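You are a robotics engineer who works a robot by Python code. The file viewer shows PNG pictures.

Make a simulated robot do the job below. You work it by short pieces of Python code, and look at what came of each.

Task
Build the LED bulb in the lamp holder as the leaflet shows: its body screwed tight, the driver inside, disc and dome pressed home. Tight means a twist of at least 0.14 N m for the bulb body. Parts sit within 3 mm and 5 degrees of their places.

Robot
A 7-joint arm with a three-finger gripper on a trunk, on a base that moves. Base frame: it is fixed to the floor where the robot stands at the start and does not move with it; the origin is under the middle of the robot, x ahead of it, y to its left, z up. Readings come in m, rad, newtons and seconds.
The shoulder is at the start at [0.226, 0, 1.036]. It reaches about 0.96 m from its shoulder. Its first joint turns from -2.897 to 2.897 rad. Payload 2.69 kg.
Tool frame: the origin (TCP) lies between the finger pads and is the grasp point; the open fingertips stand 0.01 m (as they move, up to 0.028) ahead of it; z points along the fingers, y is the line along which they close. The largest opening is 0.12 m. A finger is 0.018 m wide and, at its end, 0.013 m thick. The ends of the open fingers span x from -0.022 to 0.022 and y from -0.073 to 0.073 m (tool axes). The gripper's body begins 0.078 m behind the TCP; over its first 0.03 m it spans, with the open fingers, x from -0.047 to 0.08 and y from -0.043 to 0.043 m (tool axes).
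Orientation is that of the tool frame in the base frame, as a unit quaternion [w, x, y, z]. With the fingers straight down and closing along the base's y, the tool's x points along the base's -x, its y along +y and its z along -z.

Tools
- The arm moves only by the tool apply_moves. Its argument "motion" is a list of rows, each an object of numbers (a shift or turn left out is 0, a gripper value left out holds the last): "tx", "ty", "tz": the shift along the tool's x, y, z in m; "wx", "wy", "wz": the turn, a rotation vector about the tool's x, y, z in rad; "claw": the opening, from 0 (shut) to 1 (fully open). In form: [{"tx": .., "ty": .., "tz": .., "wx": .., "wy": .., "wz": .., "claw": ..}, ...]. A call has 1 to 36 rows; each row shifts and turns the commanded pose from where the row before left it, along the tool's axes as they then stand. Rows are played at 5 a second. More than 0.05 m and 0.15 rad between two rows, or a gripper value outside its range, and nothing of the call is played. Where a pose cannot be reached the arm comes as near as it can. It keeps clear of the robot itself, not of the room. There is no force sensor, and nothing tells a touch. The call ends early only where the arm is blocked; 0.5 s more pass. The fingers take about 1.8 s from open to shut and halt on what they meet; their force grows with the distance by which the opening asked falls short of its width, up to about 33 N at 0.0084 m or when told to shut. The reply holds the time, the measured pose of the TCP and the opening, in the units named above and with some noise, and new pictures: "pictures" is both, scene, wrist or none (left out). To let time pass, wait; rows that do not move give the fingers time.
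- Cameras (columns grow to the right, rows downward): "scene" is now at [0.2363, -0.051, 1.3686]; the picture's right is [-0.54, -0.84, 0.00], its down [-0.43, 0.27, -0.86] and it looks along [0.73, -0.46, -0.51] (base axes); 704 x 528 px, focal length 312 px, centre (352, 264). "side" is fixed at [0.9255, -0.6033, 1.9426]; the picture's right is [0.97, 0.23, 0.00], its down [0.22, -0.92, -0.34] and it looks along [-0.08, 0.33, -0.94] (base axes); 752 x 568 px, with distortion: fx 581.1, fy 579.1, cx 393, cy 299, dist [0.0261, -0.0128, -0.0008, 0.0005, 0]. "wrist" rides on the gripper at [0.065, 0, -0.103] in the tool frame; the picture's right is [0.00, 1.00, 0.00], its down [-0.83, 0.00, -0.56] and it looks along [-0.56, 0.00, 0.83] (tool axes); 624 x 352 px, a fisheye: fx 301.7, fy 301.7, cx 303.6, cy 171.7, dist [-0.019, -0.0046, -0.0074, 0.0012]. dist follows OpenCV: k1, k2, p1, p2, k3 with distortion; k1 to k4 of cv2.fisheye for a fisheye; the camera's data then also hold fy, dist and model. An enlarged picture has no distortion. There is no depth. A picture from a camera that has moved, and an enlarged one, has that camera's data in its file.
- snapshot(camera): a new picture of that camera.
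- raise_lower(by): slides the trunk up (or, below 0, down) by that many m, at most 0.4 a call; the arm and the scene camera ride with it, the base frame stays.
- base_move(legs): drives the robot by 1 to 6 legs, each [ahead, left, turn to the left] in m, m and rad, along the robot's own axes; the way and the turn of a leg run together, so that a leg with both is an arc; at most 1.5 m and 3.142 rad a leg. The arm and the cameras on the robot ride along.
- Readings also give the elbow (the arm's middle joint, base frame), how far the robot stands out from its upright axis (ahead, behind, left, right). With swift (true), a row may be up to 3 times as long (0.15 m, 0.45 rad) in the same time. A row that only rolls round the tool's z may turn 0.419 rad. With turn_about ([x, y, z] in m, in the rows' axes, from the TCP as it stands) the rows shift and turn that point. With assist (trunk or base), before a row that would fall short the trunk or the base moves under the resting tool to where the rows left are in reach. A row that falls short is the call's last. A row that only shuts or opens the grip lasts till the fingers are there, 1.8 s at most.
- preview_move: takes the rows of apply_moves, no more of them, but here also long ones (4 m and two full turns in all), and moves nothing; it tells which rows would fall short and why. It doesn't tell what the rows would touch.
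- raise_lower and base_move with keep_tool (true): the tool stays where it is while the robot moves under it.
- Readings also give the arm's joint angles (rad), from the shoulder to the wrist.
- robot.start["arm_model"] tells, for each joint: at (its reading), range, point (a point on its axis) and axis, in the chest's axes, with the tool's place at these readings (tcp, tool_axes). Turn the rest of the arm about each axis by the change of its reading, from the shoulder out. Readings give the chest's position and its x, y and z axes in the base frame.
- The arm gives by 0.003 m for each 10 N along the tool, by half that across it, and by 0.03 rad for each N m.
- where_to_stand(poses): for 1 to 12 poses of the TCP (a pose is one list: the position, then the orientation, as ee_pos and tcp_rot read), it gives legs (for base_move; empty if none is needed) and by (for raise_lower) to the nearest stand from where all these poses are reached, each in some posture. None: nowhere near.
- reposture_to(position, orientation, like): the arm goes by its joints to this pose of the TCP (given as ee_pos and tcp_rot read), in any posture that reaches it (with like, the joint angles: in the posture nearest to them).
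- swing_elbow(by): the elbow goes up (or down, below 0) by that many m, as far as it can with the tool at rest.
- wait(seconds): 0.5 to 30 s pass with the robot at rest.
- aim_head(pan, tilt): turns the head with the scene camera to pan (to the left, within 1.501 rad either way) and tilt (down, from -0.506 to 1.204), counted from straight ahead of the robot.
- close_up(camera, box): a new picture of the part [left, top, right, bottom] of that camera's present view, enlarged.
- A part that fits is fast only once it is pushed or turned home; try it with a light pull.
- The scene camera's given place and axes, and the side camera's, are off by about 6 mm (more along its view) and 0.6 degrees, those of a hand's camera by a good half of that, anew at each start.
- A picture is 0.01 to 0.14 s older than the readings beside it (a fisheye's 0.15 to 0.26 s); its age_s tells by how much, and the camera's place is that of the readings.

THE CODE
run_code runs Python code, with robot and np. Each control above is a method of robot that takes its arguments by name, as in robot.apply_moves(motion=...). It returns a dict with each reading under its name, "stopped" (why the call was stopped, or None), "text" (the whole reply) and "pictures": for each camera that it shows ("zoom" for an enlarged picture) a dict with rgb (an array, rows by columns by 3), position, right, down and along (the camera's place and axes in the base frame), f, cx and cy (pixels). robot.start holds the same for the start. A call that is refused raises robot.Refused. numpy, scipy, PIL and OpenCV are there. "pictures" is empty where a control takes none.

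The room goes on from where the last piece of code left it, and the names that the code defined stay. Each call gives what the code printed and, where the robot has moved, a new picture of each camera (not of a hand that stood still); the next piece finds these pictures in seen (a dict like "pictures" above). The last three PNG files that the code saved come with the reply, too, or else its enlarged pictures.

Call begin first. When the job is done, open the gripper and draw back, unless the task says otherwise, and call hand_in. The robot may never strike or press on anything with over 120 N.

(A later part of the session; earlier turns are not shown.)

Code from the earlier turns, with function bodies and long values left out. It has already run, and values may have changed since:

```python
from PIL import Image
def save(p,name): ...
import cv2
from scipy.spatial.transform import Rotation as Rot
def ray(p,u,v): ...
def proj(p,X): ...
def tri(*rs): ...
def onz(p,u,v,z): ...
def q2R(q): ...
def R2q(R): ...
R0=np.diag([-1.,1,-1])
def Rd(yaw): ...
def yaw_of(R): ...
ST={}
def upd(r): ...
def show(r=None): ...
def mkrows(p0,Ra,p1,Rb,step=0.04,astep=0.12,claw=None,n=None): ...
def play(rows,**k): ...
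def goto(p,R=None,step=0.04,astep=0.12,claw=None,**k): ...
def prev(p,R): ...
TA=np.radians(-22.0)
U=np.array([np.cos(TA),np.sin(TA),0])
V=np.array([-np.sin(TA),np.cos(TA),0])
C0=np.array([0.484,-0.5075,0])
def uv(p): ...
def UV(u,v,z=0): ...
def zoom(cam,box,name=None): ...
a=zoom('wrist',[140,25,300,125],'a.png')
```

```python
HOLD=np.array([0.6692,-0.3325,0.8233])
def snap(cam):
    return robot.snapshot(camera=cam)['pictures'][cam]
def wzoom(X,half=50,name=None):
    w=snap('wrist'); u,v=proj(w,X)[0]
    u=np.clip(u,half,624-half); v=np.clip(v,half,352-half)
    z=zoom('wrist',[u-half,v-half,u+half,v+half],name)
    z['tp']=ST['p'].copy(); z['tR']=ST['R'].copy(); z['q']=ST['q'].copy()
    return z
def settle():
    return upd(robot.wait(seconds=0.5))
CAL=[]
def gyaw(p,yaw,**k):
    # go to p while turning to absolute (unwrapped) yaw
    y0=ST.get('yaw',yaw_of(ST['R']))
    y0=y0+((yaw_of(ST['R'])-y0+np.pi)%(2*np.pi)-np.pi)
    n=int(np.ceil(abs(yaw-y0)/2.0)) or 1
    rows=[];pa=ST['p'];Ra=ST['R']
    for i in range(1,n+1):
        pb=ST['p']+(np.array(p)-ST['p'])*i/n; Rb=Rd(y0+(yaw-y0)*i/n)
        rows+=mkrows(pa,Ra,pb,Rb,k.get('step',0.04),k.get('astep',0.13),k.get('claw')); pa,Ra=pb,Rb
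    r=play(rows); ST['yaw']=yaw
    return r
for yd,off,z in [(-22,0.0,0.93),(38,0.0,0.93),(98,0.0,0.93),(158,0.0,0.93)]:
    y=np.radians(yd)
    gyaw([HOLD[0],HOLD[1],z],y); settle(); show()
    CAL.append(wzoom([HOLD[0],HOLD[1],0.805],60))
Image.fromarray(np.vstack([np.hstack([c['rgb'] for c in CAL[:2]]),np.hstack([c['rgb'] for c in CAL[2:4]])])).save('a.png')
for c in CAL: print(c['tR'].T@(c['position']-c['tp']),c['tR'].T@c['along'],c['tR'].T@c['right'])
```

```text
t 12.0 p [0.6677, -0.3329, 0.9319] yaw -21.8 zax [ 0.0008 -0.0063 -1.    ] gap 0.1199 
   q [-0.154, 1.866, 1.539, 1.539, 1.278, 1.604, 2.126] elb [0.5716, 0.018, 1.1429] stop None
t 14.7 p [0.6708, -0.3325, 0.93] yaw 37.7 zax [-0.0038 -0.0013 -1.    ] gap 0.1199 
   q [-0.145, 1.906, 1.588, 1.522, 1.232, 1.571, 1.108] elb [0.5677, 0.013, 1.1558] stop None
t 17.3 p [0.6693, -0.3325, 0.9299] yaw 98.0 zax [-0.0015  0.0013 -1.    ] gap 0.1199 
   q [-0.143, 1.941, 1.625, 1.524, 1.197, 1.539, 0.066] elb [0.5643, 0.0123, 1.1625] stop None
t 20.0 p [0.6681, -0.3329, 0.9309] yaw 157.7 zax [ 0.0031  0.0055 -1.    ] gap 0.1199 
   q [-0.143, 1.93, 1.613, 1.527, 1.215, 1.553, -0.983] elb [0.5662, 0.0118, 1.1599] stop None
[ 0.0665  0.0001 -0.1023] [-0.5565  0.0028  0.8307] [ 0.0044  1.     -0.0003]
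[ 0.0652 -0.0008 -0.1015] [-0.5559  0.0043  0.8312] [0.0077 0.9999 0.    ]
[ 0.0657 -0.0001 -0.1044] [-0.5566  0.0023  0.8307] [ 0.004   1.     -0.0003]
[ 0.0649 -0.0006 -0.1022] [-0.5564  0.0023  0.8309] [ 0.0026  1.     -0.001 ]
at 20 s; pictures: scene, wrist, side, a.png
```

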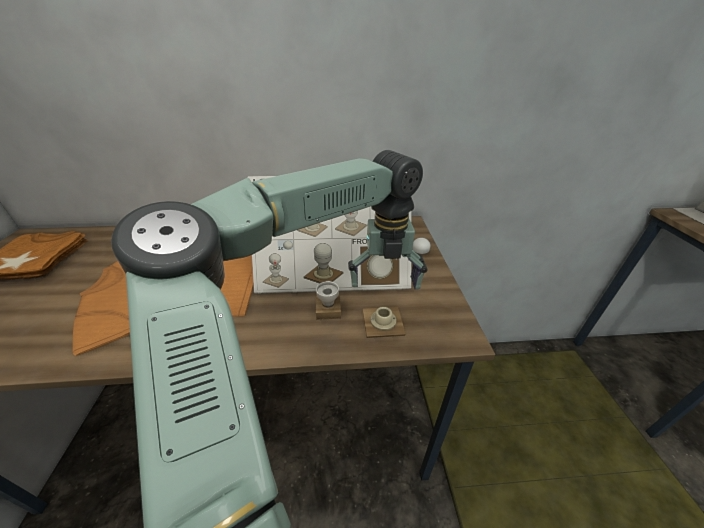

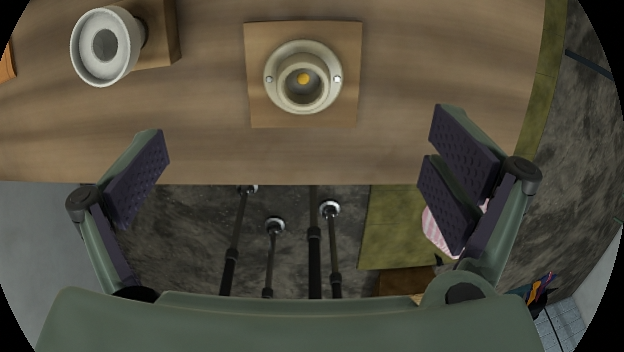

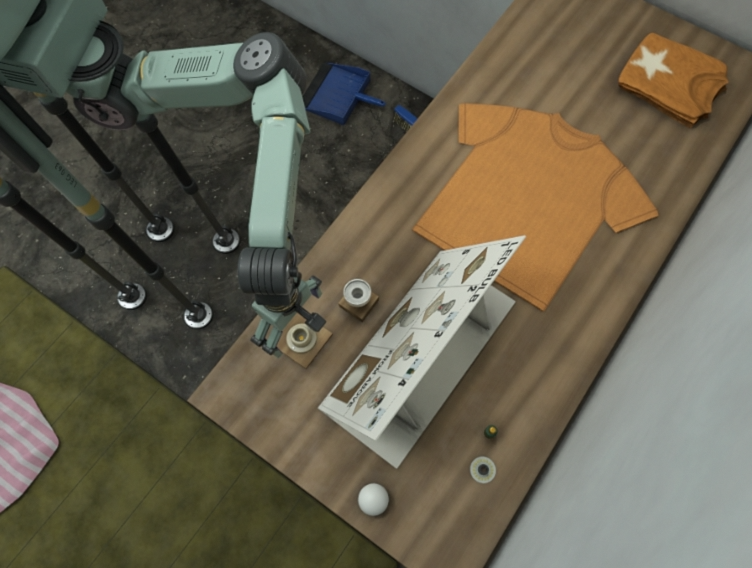

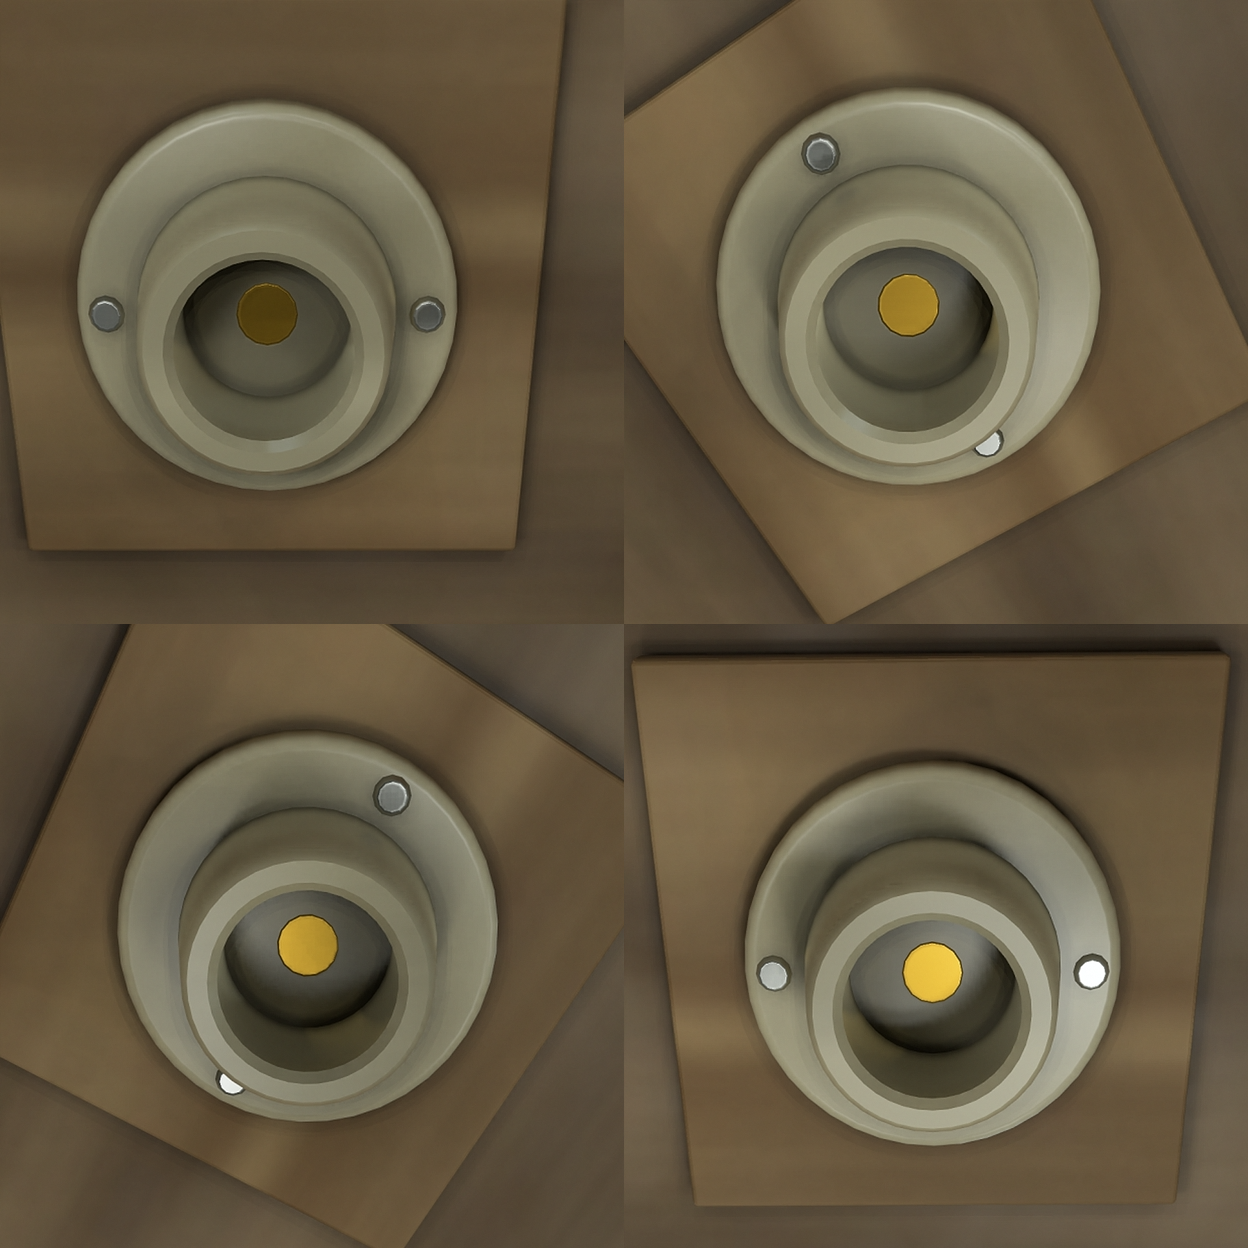

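```python
for i in range(6):
    r=upd(robot.apply_moves(motion=[{}],pictures='wrist')); w=r['pictures']['wrist']
    print(r['ee_pos'],r['tcp_rot'],r['joint angles'],w['position'],w['along'],w['right'])
for i in range(3):
    r=robot.snapshot(camera='wrist'); w=r['pictures']['wrist']; print(list(r.keys()),w['position'],w['along'])
print(r['text'])
```

```text
[0.6681, -0.3329, 0.9309] [-0.003, 0.981, -0.193, 0.001] [-0.143, 1.93, 1.613, 1.527, 1.215, 1.553, -0.983] [ 0.728  -0.3575  1.0332] [-0.5131  0.2134 -0.8313] [-0.3768 -0.9262 -0.0052]
[0.6681, -0.3329, 0.9309] [-0.003, 0.981, -0.193, 0.001] [-0.143, 1.93, 1.613, 1.527, 1.215, 1.553, -0.983] [ 0.728  -0.3575  1.0332] [-0.5131  0.2135 -0.8313] [-0.3769 -0.9262 -0.0052]
[0.6681, -0.3329, 0.9309] [-0.003, 0.981, -0.193, 0.001] [-0.143, 1.93, 1.613, 1.527, 1.215, 1.553, -0.983] [ 0.728  -0.3575  1.0332] [-0.5131  0.2135 -0.8313] [-0.3769 -0.9262 -0.0053]
[0.6681, -0.3329, 0.9309] [-0.003, 0.981, -0.193, 0.001] [-0.143, 1.93, 1.613, 1.527, 1.215, 1.553, -0.983] [ 0.728  -0.3575  1.0332] [-0.5131  0.2135 -0.8313] [-0.377  -0.9261 -0.0053]
[0.6681, -0.3329, 0.9309] [-0.003, 0.981, -0.193, 0.001] [-0.143, 1.93, 1.613, 1.527, 1.215, 1.553, -0.983] [ 0.728  -0.3575  1.0332] [-0.5131  0.2135 -0.8313] [-0.377  -0.9261 -0.0053]
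[0.6681, -0.3329, 0.9309] [-0.003, 0.981, -0.193, 0.001] [-0.143, 1.93, 1.613, 1.527, 1.215, 1.553, -0.983] [ 0.728  -0.3575  1.0332] [-0.5131  0.2135 -0.8313] [-0.377  -0.9262 -0.0053]
['stopped', 'text', 'taken', 'pictures'] [ 0.728  -0.3575  1.0332] [-0.5131  0.2135 -0.8313]
['stopped', 'text', 'taken', 'pictures'] [ 0.728  -0.3575  1.0332] [-0.5131  0.2135 -0.8313]
['stopped', 'text', 'taken', 'pictures'] [ 0.728  -0.3575  1.0332] [-0.5131  0.2135 -0.8313]
taken
at 22 s; pictures: scene, wrist, side
```

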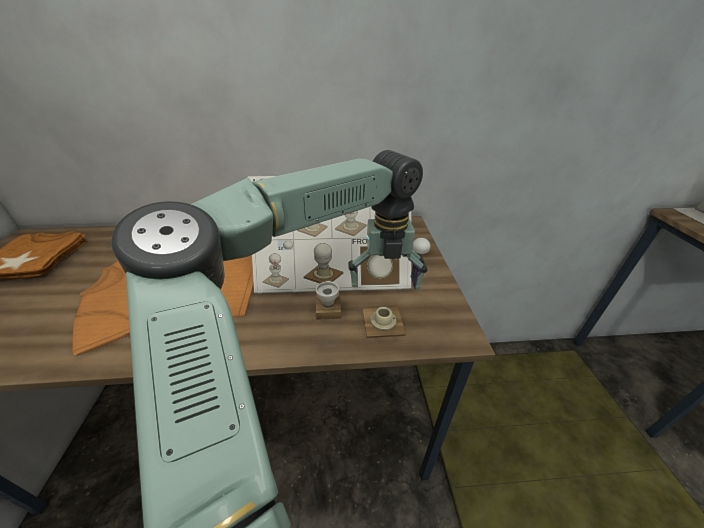

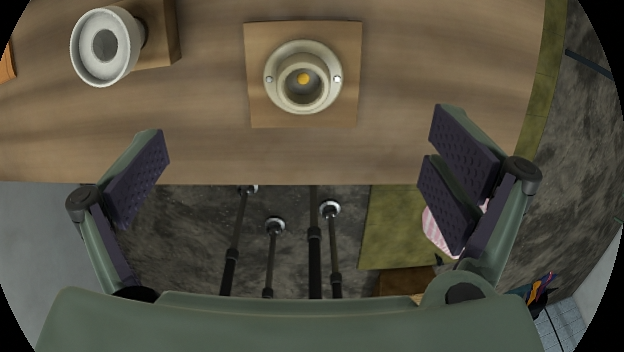

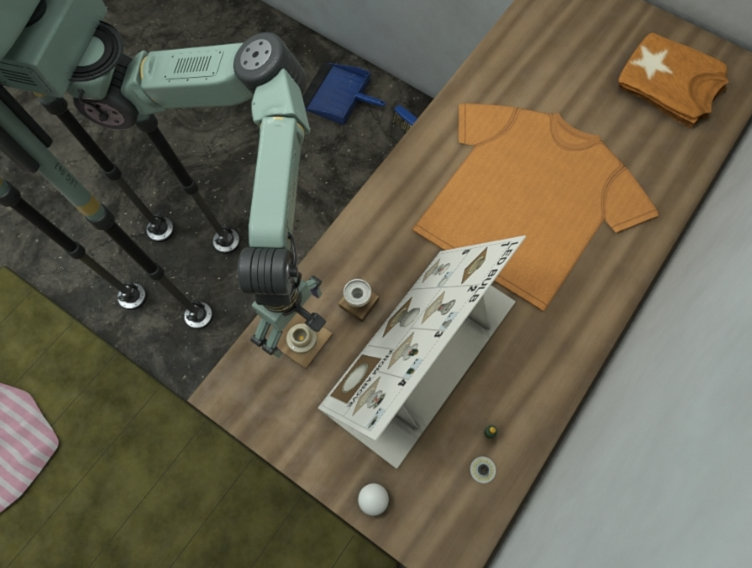

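```python
def tilt(yaw,ax,ay): return Rd(yaw)@Rot.from_rotvec([ax,ay,0]).as_matrix()
H=HOLD
poses=[(218,0,0,[0,0,0.92]),(158,0,0,[0.0,0,0.875]),(158,0.0,0.35,[0,0,0.90]),(158,0.3,0,[0,0,0.91]),(158,-0.3,0,[0,0,0.91]),(158,0,-0.25,[-0.01,0.0,0.91]),(98,0,0,[0,-0.04,0.89]),(38,0,0,[-0.04,-0.02,0.89]),(-22,0,0,[-0.04,0.0,0.89]),(-22,0,0.35,[0,0,0.9]),(-22,0,0,[-0.0,0.0,0.98])]
for yd,ax,ay,(dx,dy,z) in poses:
    p=[H[0]+dx,H[1]+dy,z]
    print(prev(p,tilt(np.radians(yd),ax,ay)),end=' | ')
    goto(p,tilt(np.radians(yd),ax,ay)); settle(); print(ST['q'])
    CAL.append(wzoom([H[0],H[1],0.805],60))
ST['yaw']=np.radians(-22)
ims=[cv2.resize(c['rgb'],(312,312)) for c in CAL[4:]]+[np.zeros((312,312,3),np.uint8)]
Image.fromarray(np.vstack([np.hstack(ims[i:i+4]) for i in (0,4,8)])).save('a.png')
```

```text
every row is in reach | [-0.148  1.897  1.604  1.538  1.244  1.55  -2.047]
every row is in reach | [-0.15   1.78   1.593  1.573  1.363  1.546 -1.031]
every row is in reach | [-0.272  1.862  1.559  1.873  1.62   1.374 -1.253]
every row is in reach | [ 0.026  1.901  1.688  1.454  1.375  1.763 -1.049]
every row is in reach | [-0.297  1.709  1.449  1.618  1.262  1.44  -0.953]
every row is in reach | [-0.047  1.787  1.573  1.323  1.157  1.772 -0.927]
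every row is in reach | [-0.037  1.742  1.531  1.45   1.403  1.634  0.014]
every row is in reach | [-0.11   1.712  1.478  1.641  1.426  1.653  0.932]
every row is in reach | [-0.162  1.658  1.426  1.695  1.461  1.707  1.983]
every row is in reach | [0.023 1.735 1.578 1.169 1.157 1.868 2.286]
every row is in reach | [-0.14   1.937  1.506  1.473  1.211  1.663  2.161]
at 45 s; pictures: scene, wrist, side, a.png
```

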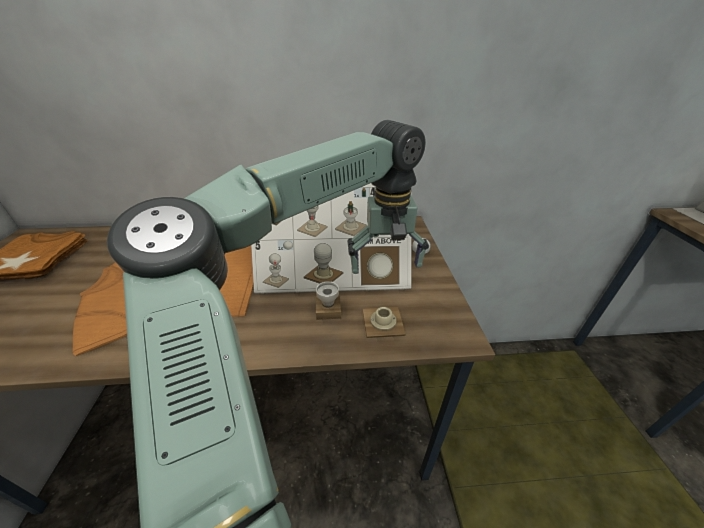

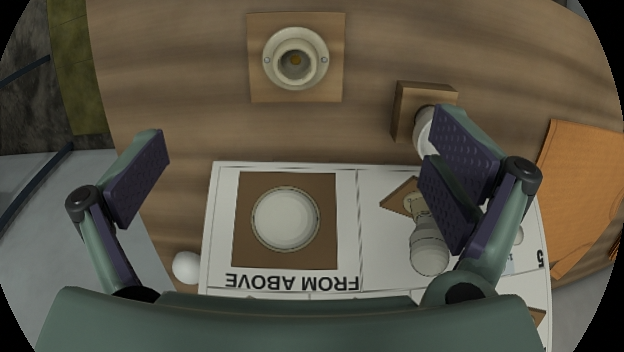

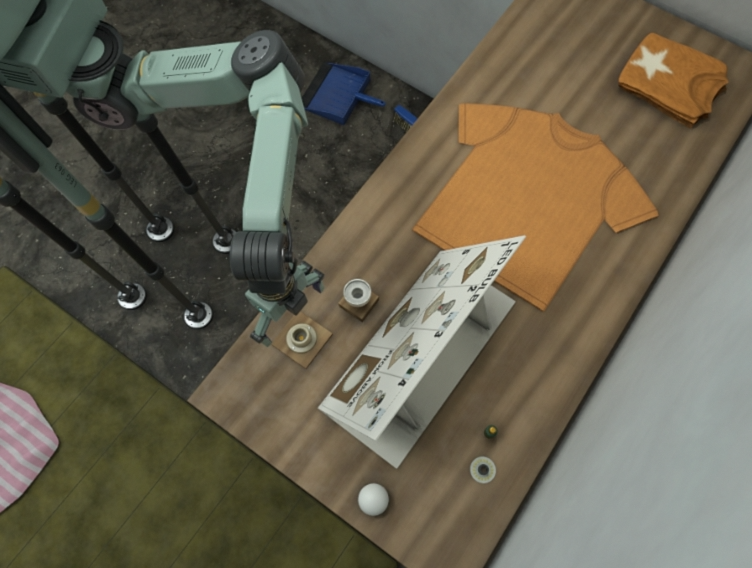

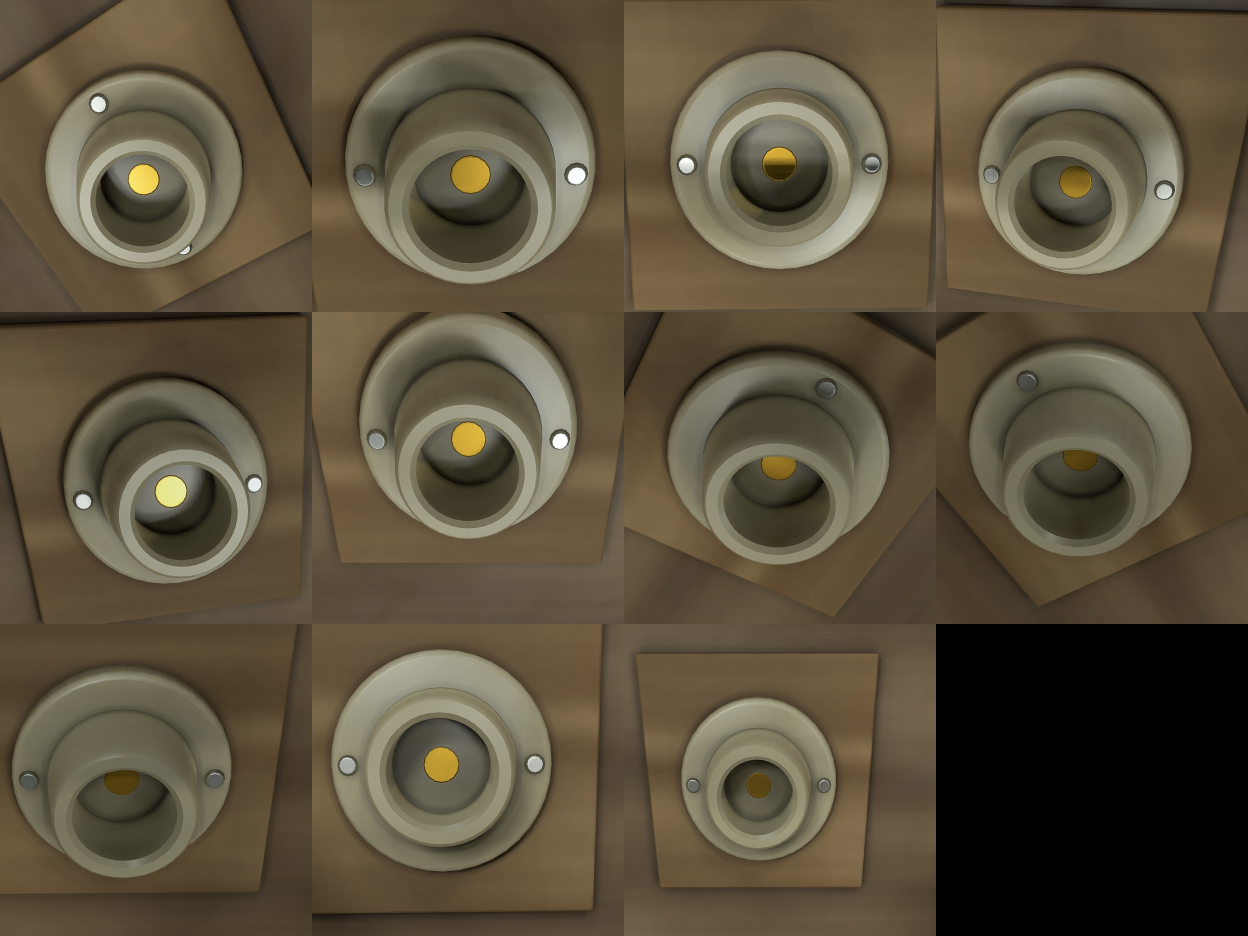

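```python
from scipy.optimize import least_squares
from scipy.ndimage import map_coordinates, gaussian_filter
obs={0:dict(G=(267,314),B=(106,314),A=(427,314)),1:dict(G=(284,305),B=(197,153)),2:dict(G=(307,321),B=(392,171)),3:dict(G=(308,348),A=(149,349),B=(467,347))}
small={4:dict(G=(143.5,179),A=(98,103)),5:dict(G=(470,174.5),A=(365,175),B=(576,175)),6:dict(G=(779,163.5),A=(686,164),B=(872,163)),7:dict(G=(1075,182),A=(991,174),B=(1164,190)),
8:dict(G=(171,491),A=(83,500),B=(254,483)),9:dict(G=(468,439),A=(376,440),B=(560,440)),10:dict(B=(826,388)),11:dict(B=(1027,381)),12:dict(B=(29,779),A=(214,778)),13:dict(G=(441,764),B=(347,764),A=(535,763)),14:dict(G=(758,785),B=(693,785),A=(824,785))}
for k,d in small.items(): obs[k]={n:((u%312)*2+0.5,(v%312)*2+0.5) for n,(u,v) in d.items()}
def refine(p,uv0,rad,z=0.801):
    X=onz(p,*uv0,z); g=gaussian_filter(p['rgb'].astype(float),(0.8,0.8,0))
    th=np.linspace(0,2*np.pi,48,endpoint=False); E=np.stack([np.cos(th),np.sin(th),0*th],1)
    def samp(P):
        q=proj(p,P); return np.stack([map_coordinates(g[...,c],[q[:,1],q[:,0]],order=1,mode='nearest') for c in range(3)],1)
    best=None
    for dx in np.arange(-5,6)*0.0001:
        for dy in np.arange(-5,6)*0.0001:
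            c=X+[dx,dy,0]
            for rr in rad:
                s=np.sqrt(np.linalg.norm(samp(c+E*(rr+0.00015))-samp(c+E*(rr-0.00015)),axis=1)).mean()
                if best is None or s>best[0]: best=(s,c,rr)
    return proj(p,best[1])[0],best[2]
OB=[]
for k,d in obs.items():
    for n,u in d.items():
        q,rr=refine(CAL[k],u,np.arange(0.0046,0.0055,0.0002) if n=='G' else np.arange(0.0027,0.0033,0.0002))
        OB.append((k,n,q)); 
def camR(p): return np.stack([p['right'],p['down'],p['along']],1)
def corr(p,x):
    R=camR(p); Rn=R@Rot.from_rotvec(x[3:6]).as_matrix(); q=dict(p)
    q['position']=p['position']+R@x[:3]; q['right'],q['down'],q['along']=Rn[:,0],Rn[:,1],Rn[:,2]; return q
def res(x):
    P=dict(G=x[6:9],A=x[9:12],B=x[12:15]); return np.concatenate([proj(corr(CAL[k],x),P[n])[0]-q for k,n,q in OB])
x0=np.r_[np.zeros(6),0.669,-0.3325,0.801,0.6785,-0.308,0.801,0.6595,-0.3565,0.801]
s=least_squares(res,x0,x_scale=0.001); print(s.x, 'rms',np.sqrt(np.mean(s.fun**2)))
print(np.sqrt(np.diag(np.linalg.inv(s.jac.T@s.jac)))*np.sqrt(np.mean(s.fun**2))*1000)
for (k,n,q),e in zip(OB,s.fun.reshape(-1,2)): print(k,n,e.round(1),end='; ')
XW=s.x[:6].copy()
offs=np.array([c['tR'].T@(c['position']-c['tp']) for c in CAL]); print('\n',offs.mean(0),offs.std(0))
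RC=Rot.from_matrix([c['tR'].T@camR(c) for c in CAL]); print(RC.mean().as_matrix(), (RC.mean().inv()*RC).as_rotvec().std(0))
```

```text
[ 0.0014  0.0017 -0.0034 -0.0088  0.0124  0.0012  0.6653 -0.3349  0.8112
  0.675  -0.3104  0.8112  0.6559 -0.3595  0.8116] rms 2.9287244367865863
[0.9423 0.9365 0.9413 4.386  4.5567 2.7598 0.1521 0.1418 0.8847 0.1839
 0.2022 0.7414 0.1504 0.1822 0.6377]
0 G [-3.3  2.5]; 0 B [-3.7  4.2]; 0 A [-3.3  3. ]; 1 G [ 4.6 -1.3]; 1 B [ 2.9 -2. ]; 2 G [5.  0.6]; 2 B [5.2 0.6]; 3 G [-1.3 -0.1]; 3 A [1.  0.4]; 3 B [-0.3 -1.1]; 4 G [-2.4  1.7]; 4 A [-1.   3.2]; 5 G [-3.   0.7]; 5 A [-2.4  2. ]; 5 B [-1.3  0.4]; 6 G [-1.4 -0.3]; 6 A [-5.  -0.4]; 6 B [-1.4 -2.8]; 7 G [-2.9 -2.1]; 7 A [-2.7 -1.5]; 7 B [-1.9 -2.8]; 8 G [-0.  -3.5]; 8 A [ 3.4 -3.8]; 8 B [ 0.1 -2.3]; 9 G [ 2.3 -1.1]; 9 A [2.4 0.2]; 9 B [ 2.8 -0.2]; 10 B [5.3 1.7]; 11 B [0.5 2.1]; 12 B [ 6.7 -3.6]; 12 A [ 7.1 -6.8]; 13 G [-2.2  3.6]; 13 B [-3.2  5.2]; 13 A [-5.7  4.1]; 14 G [-0.3 -0.8]; 14 B [-1.1 -1.1]; 14 A [0.6 0.1]; 
 [ 0.0647 -0.0001 -0.1021] [0.0011 0.0011 0.0009]
[[ 0.0041 -0.8309 -0.5563]
 [ 1.      0.0031  0.0027]
 [-0.0005 -0.5563  0.831 ]] [0.0006 0.0012 0.0018]
at 45 s; pictures: none, as the robot has not moved
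```

```python
AM=robot.start['arm_model']
def fk(q,chest,cR=np.eye(3)):
    p=np.array(AM['tcp'],float); R=np.array(AM['tool_axes'],float).T
    for j in range(6,-1,-1):
        a=np.array(AM['axis'][j]);a=a/np.linalg.norm(a); o=np.array(AM['point'][j]); M=Rot.from_rotvec(a*(q[j]-AM['at'][j])).as_matrix()
        p=o+M@(p-o); R=M@R
    return chest+cR@p,cR@R
OC=offs.mean(0); RCm=RC.mean().as_matrix()
def withpose(c,p,R):
    q=dict(c); q['position']=p+R@OC; M=R@RCm; q['right'],q['down'],q['along']=M[:,0],M[:,1],M[:,2]; return q
chest=np.array(ST['r']['chest position']); print(chest)
for name,CC in [('cam',CAL),('ee',[withpose(c,c['tp'],c['tR']) for c in CAL]),('fk',[withpose(c,*fk(c['q'],chest)) for c in CAL])]:
    def res(x):
        P=dict(G=x[6:9],A=x[9:12],B=x[12:15]); return np.concatenate([proj(corr(CC[k],x),P[n])[0]-q for k,n,q in OB])
    s=least_squares(res,x0,x_scale=0.001); print(name,s.x, 'rms',np.sqrt(np.mean(s.fun**2)))
for c in CAL:
    p,R=fk(c['q'],chest); Rt=camR(c)@RCm.T; pt=c['position']-Rt@OC
    print((pt-p)*1000,(c['tp']-p)*1000,Rot.from_matrix(Rt@R.T).as_rotvec()*1000,Rot.from_matrix(c['tR']@R.T).as_rotvec()*1000)
```

```text
[ 0.1261 -0.0001  1.0363]
cam [ 0.0014  0.0017 -0.0034 -0.0088  0.0124  0.0012  0.6653 -0.3349  0.8112
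  0.675  -0.3104  0.8112  0.6559 -0.3595  0.8116] rms 2.9287244367865863
ee [ 0.004   0.0024 -0.0018 -0.0047 -0.0016  0.0036  0.6663 -0.3346  0.8121
  0.676  -0.3102  0.8116  0.6567 -0.3588  0.8122] rms 3.707672785790893
fk [ 0.0019  0.0018 -0.0038 -0.0082  0.0102 -0.0032  0.6664 -0.3343  0.8107
  0.6759 -0.3095  0.8098  0.6569 -0.3587  0.8111] rms 2.9098028109160365
[-1.9661 -0.527   0.8722] [-0.3769 -1.3892  0.6738] [-0.5166  1.6275  0.0532] [-0.2636  1.8858 -0.2482]
[ 0.5116 -0.8132 -1.0223] [ 0.6587 -0.0412 -0.3194] [-1.8668  0.8155  2.2537] [-1.1529  0.7346 -1.3992]
[-0.1993 -0.9301  2.0515] [-0.3346  0.0727 -0.2408] [ 0.1589 -0.1405 -0.2857] [-0.2311  0.0482 -0.1305]
[-1.1609 -0.7268  1.1714] [-1.5896 -1.1208  1.0405] [-2.1669  0.9834 -0.906 ] [-1.74    0.6703  0.6167]
[-0.5095 -0.3489  0.3108] [1.3422 0.3664 0.9348] [-0.065   0.8564  1.947 ] [-0.2961  0.4889  2.3301]
[-1.4234 -0.4283 -0.2743] [-0.235   0.5453  0.2474] [ 1.6909 -0.9179  2.3243] [-0.0615  0.3554  3.2461]
[-1.2812 -0.7594 -0.6634] [-0.6419 -0.5498 -0.1516] [-0.8444  0.4102  0.7048] [0.4317 1.0204 2.4536]
[-1.4645 -0.2971 -1.4945] [ 0.3776  1.0555 -0.8601] [0.7447 1.6231 2.0621] [0.4456 1.2794 1.5181]
[-1.0201 -0.115   0.1439] [-0.8819 -0.4757 -1.5615] [0.1491 1.0439 1.9623] [-0.6384  1.2561 -1.2287]
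[-1.1055  0.1346 -0.2958] [ 0.474   0.0806 -1.1214] [-0.8545 -0.4479 -1.8528] [-1.2466 -0.9597  0.6274]
[ 0.0241 -1.4463 -0.6207] [-0.0241 -0.1255  0.0638] [-1.3877 -1.194  -0.5724] [-1.9013 -4.0516 -0.7815]
[-1.4027 -0.9224 -1.5205] [-0.2571 -1.2831 -1.6902] [-1.4248  0.6014 -0.3759] [-1.8601  0.6383  2.0078]
[-0.6966 -1.8482  3.3077] [0.1723 0.67   3.5102] [-1.8714 -0.5038  0.8921] [-3.1564 -0.435   1.8334]
[-1.2085  0.3051  0.3308] [0.4198 0.4299 1.5526] [-0.2561  0.7351 -0.0148] [-0.3964  1.3382  0.4634]
[-1.1902 -1.2649 -0.4497] [-0.8675 -0.4203 -0.2667] [-2.7076  0.6507  0.3057] [-1.3926 -0.4724 -2.3787]
at 45 s; pictures: none, as the robot has not moved
```

```python
d_fk=np.mean([c['tp']-fk(c['q'],chest)[0] for c in CAL],0)
def avgpose(c,chest,cR=np.eye(3),usefk=True):
    Rt=camR(c)@RCm.T; pt=c['position']-Rt@OC
    ps=[pt,c['tp']];Rs=[Rt,c['tR']]
    if usefk:
        p,R=fk(c['q'],chest,cR); ps.append(p+cR@d_fk); Rs.append(R)
    return np.mean(ps,0),Rot.from_matrix(Rs).mean().as_matrix()
CC=[withpose(c,*avgpose(c,chest)) for c in CAL]
def res(x):
    P=dict(G=x[6:9],A=x[9:12],B=x[12:15]); return np.concatenate([proj(corr(CC[k],x),P[n])[0]-q for k,n,q in OB]+[x[:3]/0.0025*2,x[3:6]/0.005*2])
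s=least_squares(res,x0,x_scale=0.001); print(s.x, 'rms',np.sqrt(np.mean(s.fun**2)))
print(np.sqrt(np.diag(np.linalg.inv(s.jac.T@s.jac)))*np.sqrt(np.mean(s.fun**2))*1000)
XW=s.x[:6].copy(); HG=s.x[6:9].copy(); print((s.x[9:12]+s.x[12:15])/2,np.linalg.norm(s.x[9:12]-s.x[12:15]))
CK=[corr(c,XW) for c in CC]
from PIL import ImageDraw
def circ(c,r,R=np.eye(3),n=72):
    th=np.linspace(0,2*np.pi,n,endpoint=False); return np.array(c)+np.stack([np.cos(th),np.sin(th),0*th],1)@R.T*r
def draw(p,items,name=None):
    im=Image.fromarray(p['rgb']).copy(); d=ImageDraw.Draw(im)
    for i,P in enumerate(items):
        col=[(255,0,0),(0,255,0),(0,128,255),(255,255,0),(255,0,255),(0,255,255)][i%6]
        for u,v in proj(p,P): d.rectangle([u-0.5,v-0.5,u+0.5,v+0.5],fill=col)
    if name: im.save(name)
    return np.array(im)
def fitpts(p,pts,z):
    P=np.array([onz(p,u,v,z)[:2] for u,v in pts]); A=np.c_[2*P,np.ones(len(P))]; s=np.linalg.lstsq(A,(P**2).sum(1),rcond=None)[0]
    return s[:2],np.sqrt(s[2]+s[0]**2+s[1]**2)
# holder top ring, inner edge of flat top in view 3 and 0
for z in (0.828,0.832,0.836):
    print(z,fitpts(CK[3],[(210,386),(407,386),(308,289),(308,485)],z),fitpts(CK[0],[(163,352),(364,352),(264,252),(264,454)],z), 'bore',fitpts(CK[3],[(221,386),(396,386),(308,297),(308,473)],z))
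```

```text
[ 0.0027  0.0024 -0.0024 -0.0049  0.0057  0.0007  0.666  -0.3346  0.8118
  0.6755 -0.3102  0.8112  0.6564 -0.359   0.8119] rms 1.6568352299227074
[0.4422 0.4413 0.4773 2.0624 2.1334 1.4447 0.0846 0.0787 0.4858 0.0982
 0.1094 0.4054 0.0811 0.0973 0.3476]
[ 0.666  -0.3346  0.8116] 0.05239867608264973
0.828 (array([ 0.6641, -0.3341]), np.float64(0.015311452258973561)) (array([ 0.6679, -0.3353]), np.float64(0.015515854428009202)) bore (array([ 0.6645, -0.3343]), np.float64(0.013655383701867073))
0.832 (array([ 0.6653, -0.3346]), np.float64(0.0150171316416129)) (array([ 0.6667, -0.3347]), np.float64(0.015218832487863817)) bore (array([ 0.6657, -0.3348]), np.float64(0.01339289645419821))
0.836 (array([ 0.6665, -0.3351]), np.float64(0.014722811024256627)) (array([ 0.6656, -0.3341]), np.float64(0.014921810547769206)) bore (array([ 0.6669, -0.3353]), np.float64(0.013130409206521221))
at 45 s; pictures: none, as the robot has not moved
```

```python
HOLD=np.array([0.666,-0.3346,0.8343])
def chestpose():
    r=ST['r']; return np.array(r['chest position']),np.array(r['chest axes'],float).T
def now():
    w=dict(snap('wrist')); w['tp']=ST['p'].copy(); w['tR']=ST['R'].copy(); w['q']=ST['q'].copy()
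    return avgpose(w,*chestpose()),w
def wz(X,half=50,name=None):
    (p,R),w=now(); w=corr(withpose(w,p,R),XW); u,v=proj(w,X)[0]
    u=np.clip(u,half,624-half); v=np.clip(v,half,352-half)
    z=zoom('wrist',[u-half,v-half,u+half,v+half],name)
    z=corr(withpose(z,p,R),XW); z['P']=p; z['R']=R
    return z
# commanded pose tracking
CMD={}
def sync():
    (p,R),_=now(); CMD['p']=p; CMD['R']=R
def mv(p=None,R=None,step=0.04,astep=0.13,claw=None,n=None,hold=0):
    p=CMD['p'] if p is None else np.array(p,float); R=CMD['R'] if R is None else R
    rows=mkrows(CMD['p'],CMD['R'],p,R,step,astep,claw,n)+[{} for i in range(hold)]
    r=play(rows)
    if r['stopped']: sync()
    else: CMD['p']=p.copy(); CMD['R']=R.copy()
    return r
def err():
    (p,R),_=now(); print('act',p,'err mm',(p-CMD['p'])*1000,'mrad',Rot.from_matrix(R@CMD['R'].T).as_rotvec()*1000,'gap',ST['gap'],'q7',ST['q'][6]); return p,R
sync()
BODY=np.array([0.760,-0.231,0.872])
BV=[]
for yd in (-22,68,158):
    mv([BODY[0],BODY[1],0.98 if yd==-22 else 0.925],Rd(np.radians(yd)))
    if yd==-22: mv([BODY[0],BODY[1],0.925])
    settle(); err(); BV.append(wz(BODY-[0,0,0.01],75))
Image.fromarray(np.hstack([c['rgb'] for c in BV])).save('a.png')
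```

```text
act [ 0.7595 -0.2309  0.9253] err mm [-0.4645  0.1313  0.3201] mrad [ 1.2486 -1.373  -0.7038] gap 0.1199 q7 2.423
act [ 0.7592 -0.2304  0.9258] err mm [-0.8374  0.6086  0.7714] mrad [ 3.8492  3.2662 -1.6413] gap 0.1199 q7 0.888
act [ 0.7599 -0.2319  0.9252] err mm [-0.0842 -0.9093  0.1557] mrad [0.6913 4.4906 2.7668] gap 0.1199 q7 -0.693
at 55 s; pictures: scene, wrist, side, a.png
```

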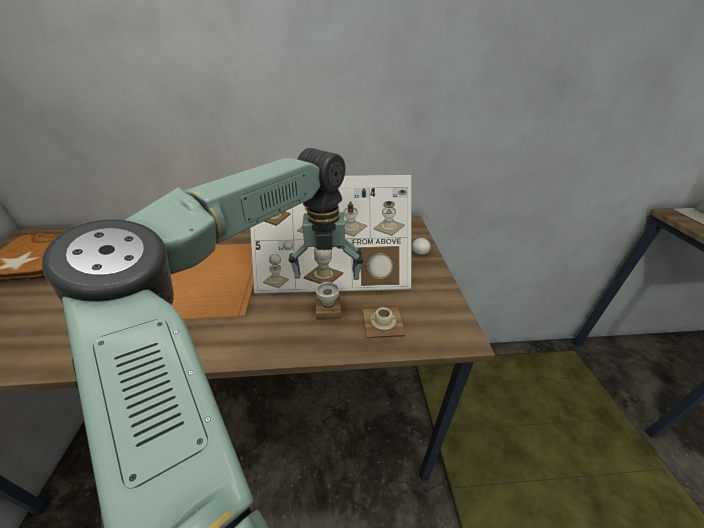

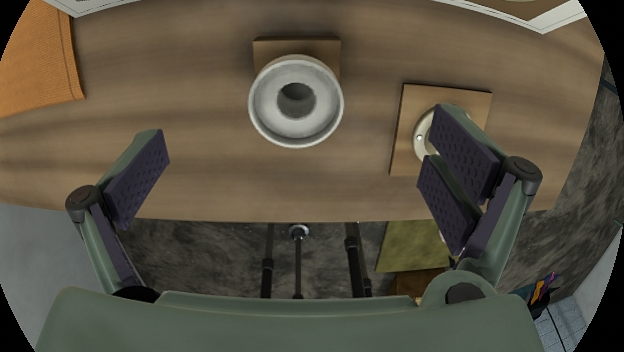

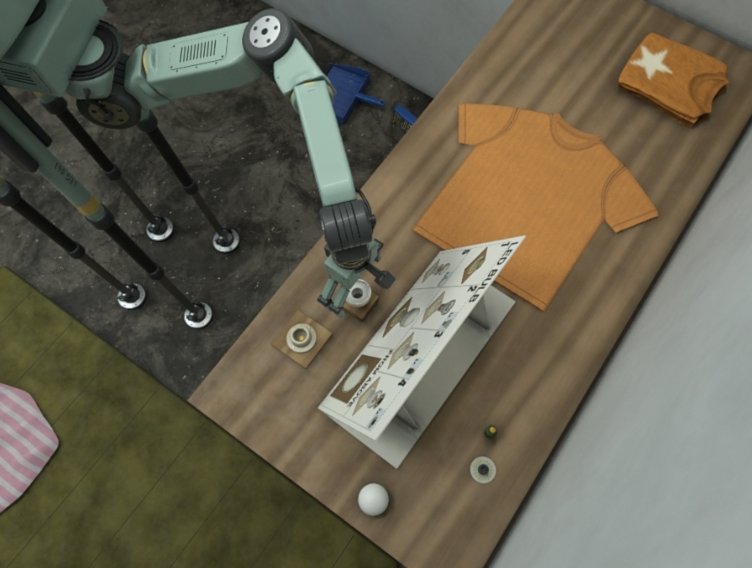

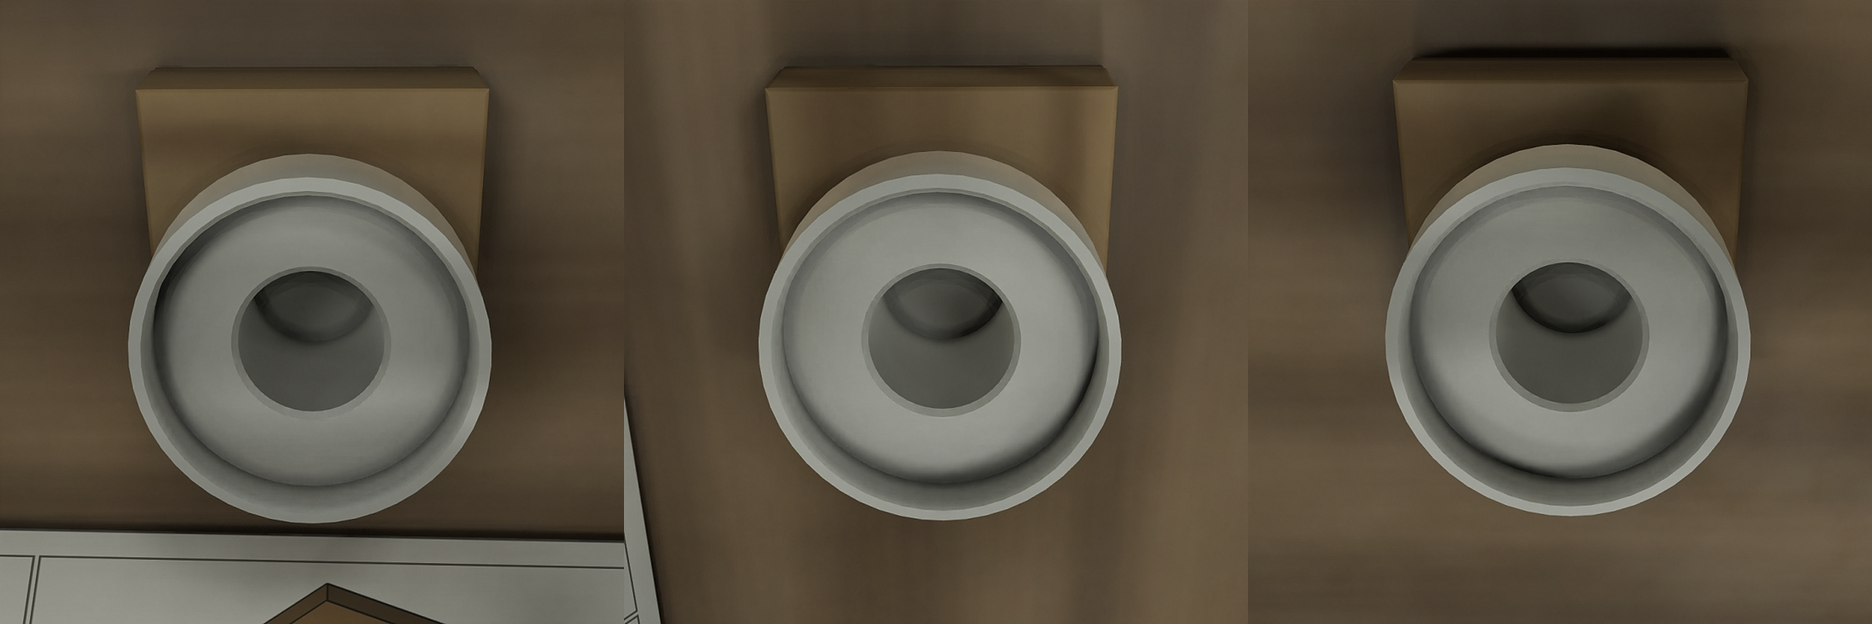

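```python
def fitcirc(views,ptss,x0):
    def res(x):
        out=[]
        for p,pts in zip(views,ptss):
            for u,v in pts: out.append(np.linalg.norm(onz(p,u,v,x[2])[:2]-x[:2])-x[3])
        return np.array(out)*1000
    s=least_squares(res,x0,x_scale=0.001); return s.x,np.sqrt(np.mean(s.fun**2))
def edges(p,c,r,w=0.0008,R=np.eye(3),n=72,sign=0,sig=0.8):
    g=gaussian_filter(p['rgb'].astype(float),(sig,sig,0)); rs=np.linspace(r-w,r+w,33); out=[];st=[]
    Q=np.array([proj(p,circ(c,rr,R,n)) for rr in rs])
    S=np.stack([map_coordinates(g[...,k],[Q[...,1],Q[...,0]],order=1,mode='nearest') for k in range(3)],-1)
    D=S[2:]-S[:-2]
    G=np.linalg.norm(D,axis=-1) if sign==0 else sign*D.sum(-1)
    for j in range(n):
        i=np.argmax(G[:,j])
        if 0<i<len(G)-1 and 0<Q[i+1,j,0]<g.shape[1] and 0<Q[i+1,j,1]<g.shape[0] and G[i,j]>1.5: out.append(Q[i+1,j])
    return np.array(out)
def autocirc(views,x,w=0.0008,sign=0,fixz=False,fixr=False):
    x=np.array(x,float)
    for it in range(3):
        E=[edges(p,x[:3],x[3],w if it==0 else w*0.7,sign=sign) for p in views]
        RY=[np.array([ray(p,u,v)[1] for u,v in e]) for p,e in zip(views,E)]; xx=x.copy()
        def res(y):
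            out=[]
            for p,d in zip(views,RY):
                o=p['position']; P=o+d*((y[2]-o[2])/d[:,2])[:,None]; out.append(np.linalg.norm(P[:,:2]-y[:2],axis=1)-y[3])
            if fixz: out.append([(y[2]-xx[2])*1000])
            if fixr: out.append([(y[3]-xx[3])*1000])
            return np.concatenate(out)*1000
        s=least_squares(res,x,x_scale=0.001,loss='soft_l1',f_scale=0.15); x=s.x
    return x,np.median(np.abs(s.fun)),len(s.fun)
x,e=fitcirc(BV,[[(128,348),(492,348),(310,177),(310,523)],[(135,345),(498,345),(316,174),(316,520)],[(137,340),(503,340),(320,168),(320,516)]],[0.76,-0.231,0.872,0.025]); print(x,e)
xb=autocirc(BV,x); print('rim',xb)
print('rim inner',fitcirc(BV,[[(140,348),(479,348),(310,191),(310,513)],[(147,345),(485,345),(316,188),(316,510)],[(149,340),(490,340),(320,182),(320,506)]],x))
print('bore ch',fitcirc(BV,[[(231,340),(391,340),(311,266),(311,419)],[(238,338),(397,338),(318,263),(318,416)],[(241,334),(401,334),(321,258),(321,411)]],x))
print('bore',fitcirc(BV,[[(239,340),(384,340),(311,271),(311,411)],[(245,338),(390,338),(318,268),(318,408)],[(248,334),(394,334),(321,262),(321,402)]],x))
print('block corner',tri(ray(BV[0],136,89),ray(BV[1],1118-624,86)),tri(ray(BV[1],765-624,88),ray(BV[2],1748-1248,79)))
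print('plate corners',tri(ray(CK[0],30,549),ray(CK[3],1230-624,656-624)),tri(ray(CK[0],515,548),ray(CK[3],632-624,660-624)))
FV=[]
for cl in (1,0.6,0.45,0.3,0.15,0.0):
    r=upd(robot.apply_moves(motion=[{'claw':cl},{}])); print(cl,r['finger_gap'])
    FV.append((cl,zoom('scene',[282,232,372,299]),snap('wrist'),r['finger_gap']))
Image.fromarray(np.vstack([np.hstack([f[1]['rgb'] for f in FV[i:i+3]]) for i in (0,3)])).save('a.png')
Image.fromarray(np.vstack([np.hstack([f[2]['rgb'] for f in FV[i:i+3]]) for i in (0,3)])).save('b.png')
```

```text
[ 0.7601 -0.2314  0.8713  0.0272] 0.3506119972108078
rim (array([ 0.7602, -0.2317,  0.8707,  0.0273]), np.float64(0.07822762632904434), 171)
rim inner (array([ 0.7601, -0.2314,  0.8713,  0.0254]), np.float64(0.33782003157533647))
bore ch (array([ 0.7601, -0.2314,  0.8631,  0.0125]), np.float64(0.345609411066405))
bore (array([ 0.7602, -0.2314,  0.862 ,  0.0114]), np.float64(0.36759944508917763))
block corner (array([ 0.7206, -0.2481,  0.8242]), [4.0593583451014406e-05, 4.0593583451028975e-05]) (array([ 0.7772, -0.2705,  0.8218]), [0.0006232509421611076, 0.0006232509421610661])
plate corners (array([ 0.6912, -0.3926,  0.8058]), [0.00034640863714717365, 0.00034640863714724835]) (array([ 0.7241, -0.3091,  0.8048]), [0.0004650279839712554, 0.00046502798397116655])
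1 0.1199
0.6 0.0722
0.45 0.0545
0.3 0.0364
0.15 0.0185
0.0 0.0
at 61 s; pictures: scene, wrist, side, b.png
```

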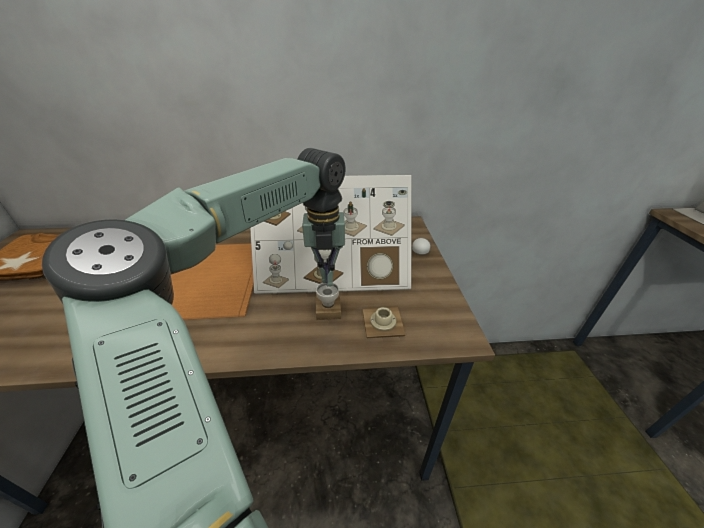

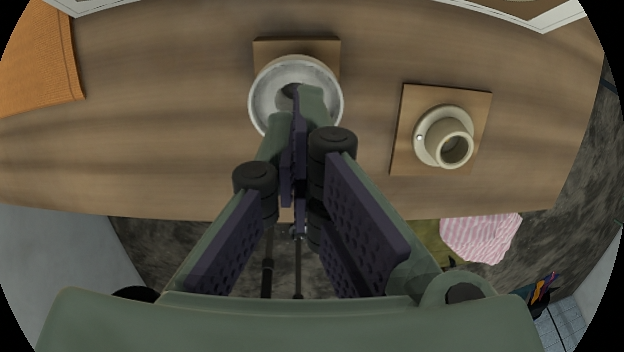

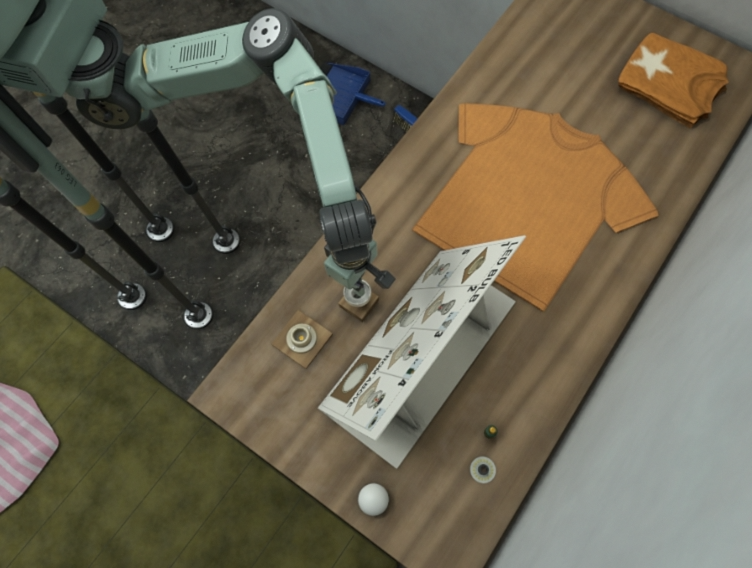

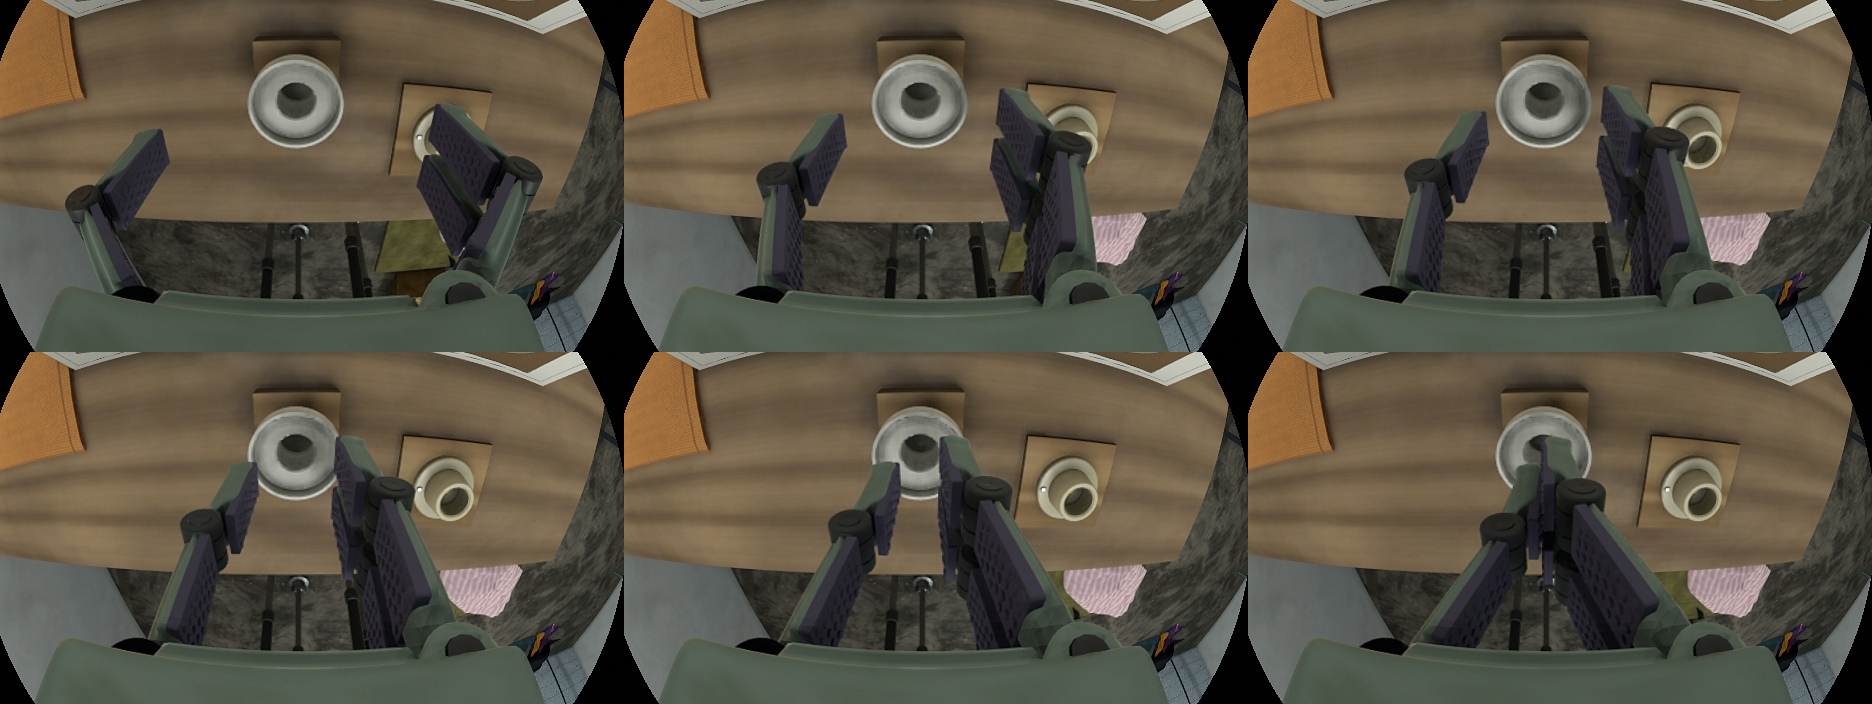

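```python
def toolcam(z):
    return corr(withpose(z,np.zeros(3),np.eye(3)),XW)
wt=toolcam(FV[0][2]); print(wt['position'],wt['along'],wt['right'])
def onplane(p,u,v,ax,val):
    o,d=ray(p,u,v); return o+d*(val-o[ax])/d[ax]
for g,L,Rr in [(0.12,(162,130),(436,105)),(0.072,(221,115),(377,89)),(0.0545,(237,112),(358,87)),(0.0364,(255,111),(338,85)),(0.0185,(273,111),(318,85))]:
    print(g,onplane(wt,*L,0,0.009),onplane(wt,*Rr,0,0.022))
r=upd(robot.apply_moves(motion=[{'claw':0.65},{}]))
mv([0.7601,-0.2315,0.905],hold=2); err()
a=zoom('scene',[290,245,370,325],'a.png')
b=zoom('wrist',[200,60,400,260],'b.png')
```

```text
[ 0.064   0.0026 -0.1054] [-0.5604  0.0084  0.8282] [ 0.0067  1.     -0.0056]
0.12 [ 0.009  -0.0609  0.0095] [0.022  0.0601 0.0078]
0.072 [ 0.009  -0.0355  0.0237] [0.022  0.0371 0.0242]
0.0545 [ 0.009  -0.0282  0.0268] [0.022  0.0285 0.0259]
0.0364 [ 0.009  -0.0195  0.0275] [0.022  0.0194 0.0279]
0.0185 [ 0.009  -0.0108  0.0272] [0.022  0.0102 0.0273]
act [ 0.7594 -0.2312  0.9052] err mm [-0.7438  0.2722  0.1666] mrad [1.226  5.0989 1.846 ] gap 0.0784 q7 -0.7
at 63 s; pictures: scene, wrist, side, a.png, b.png
```

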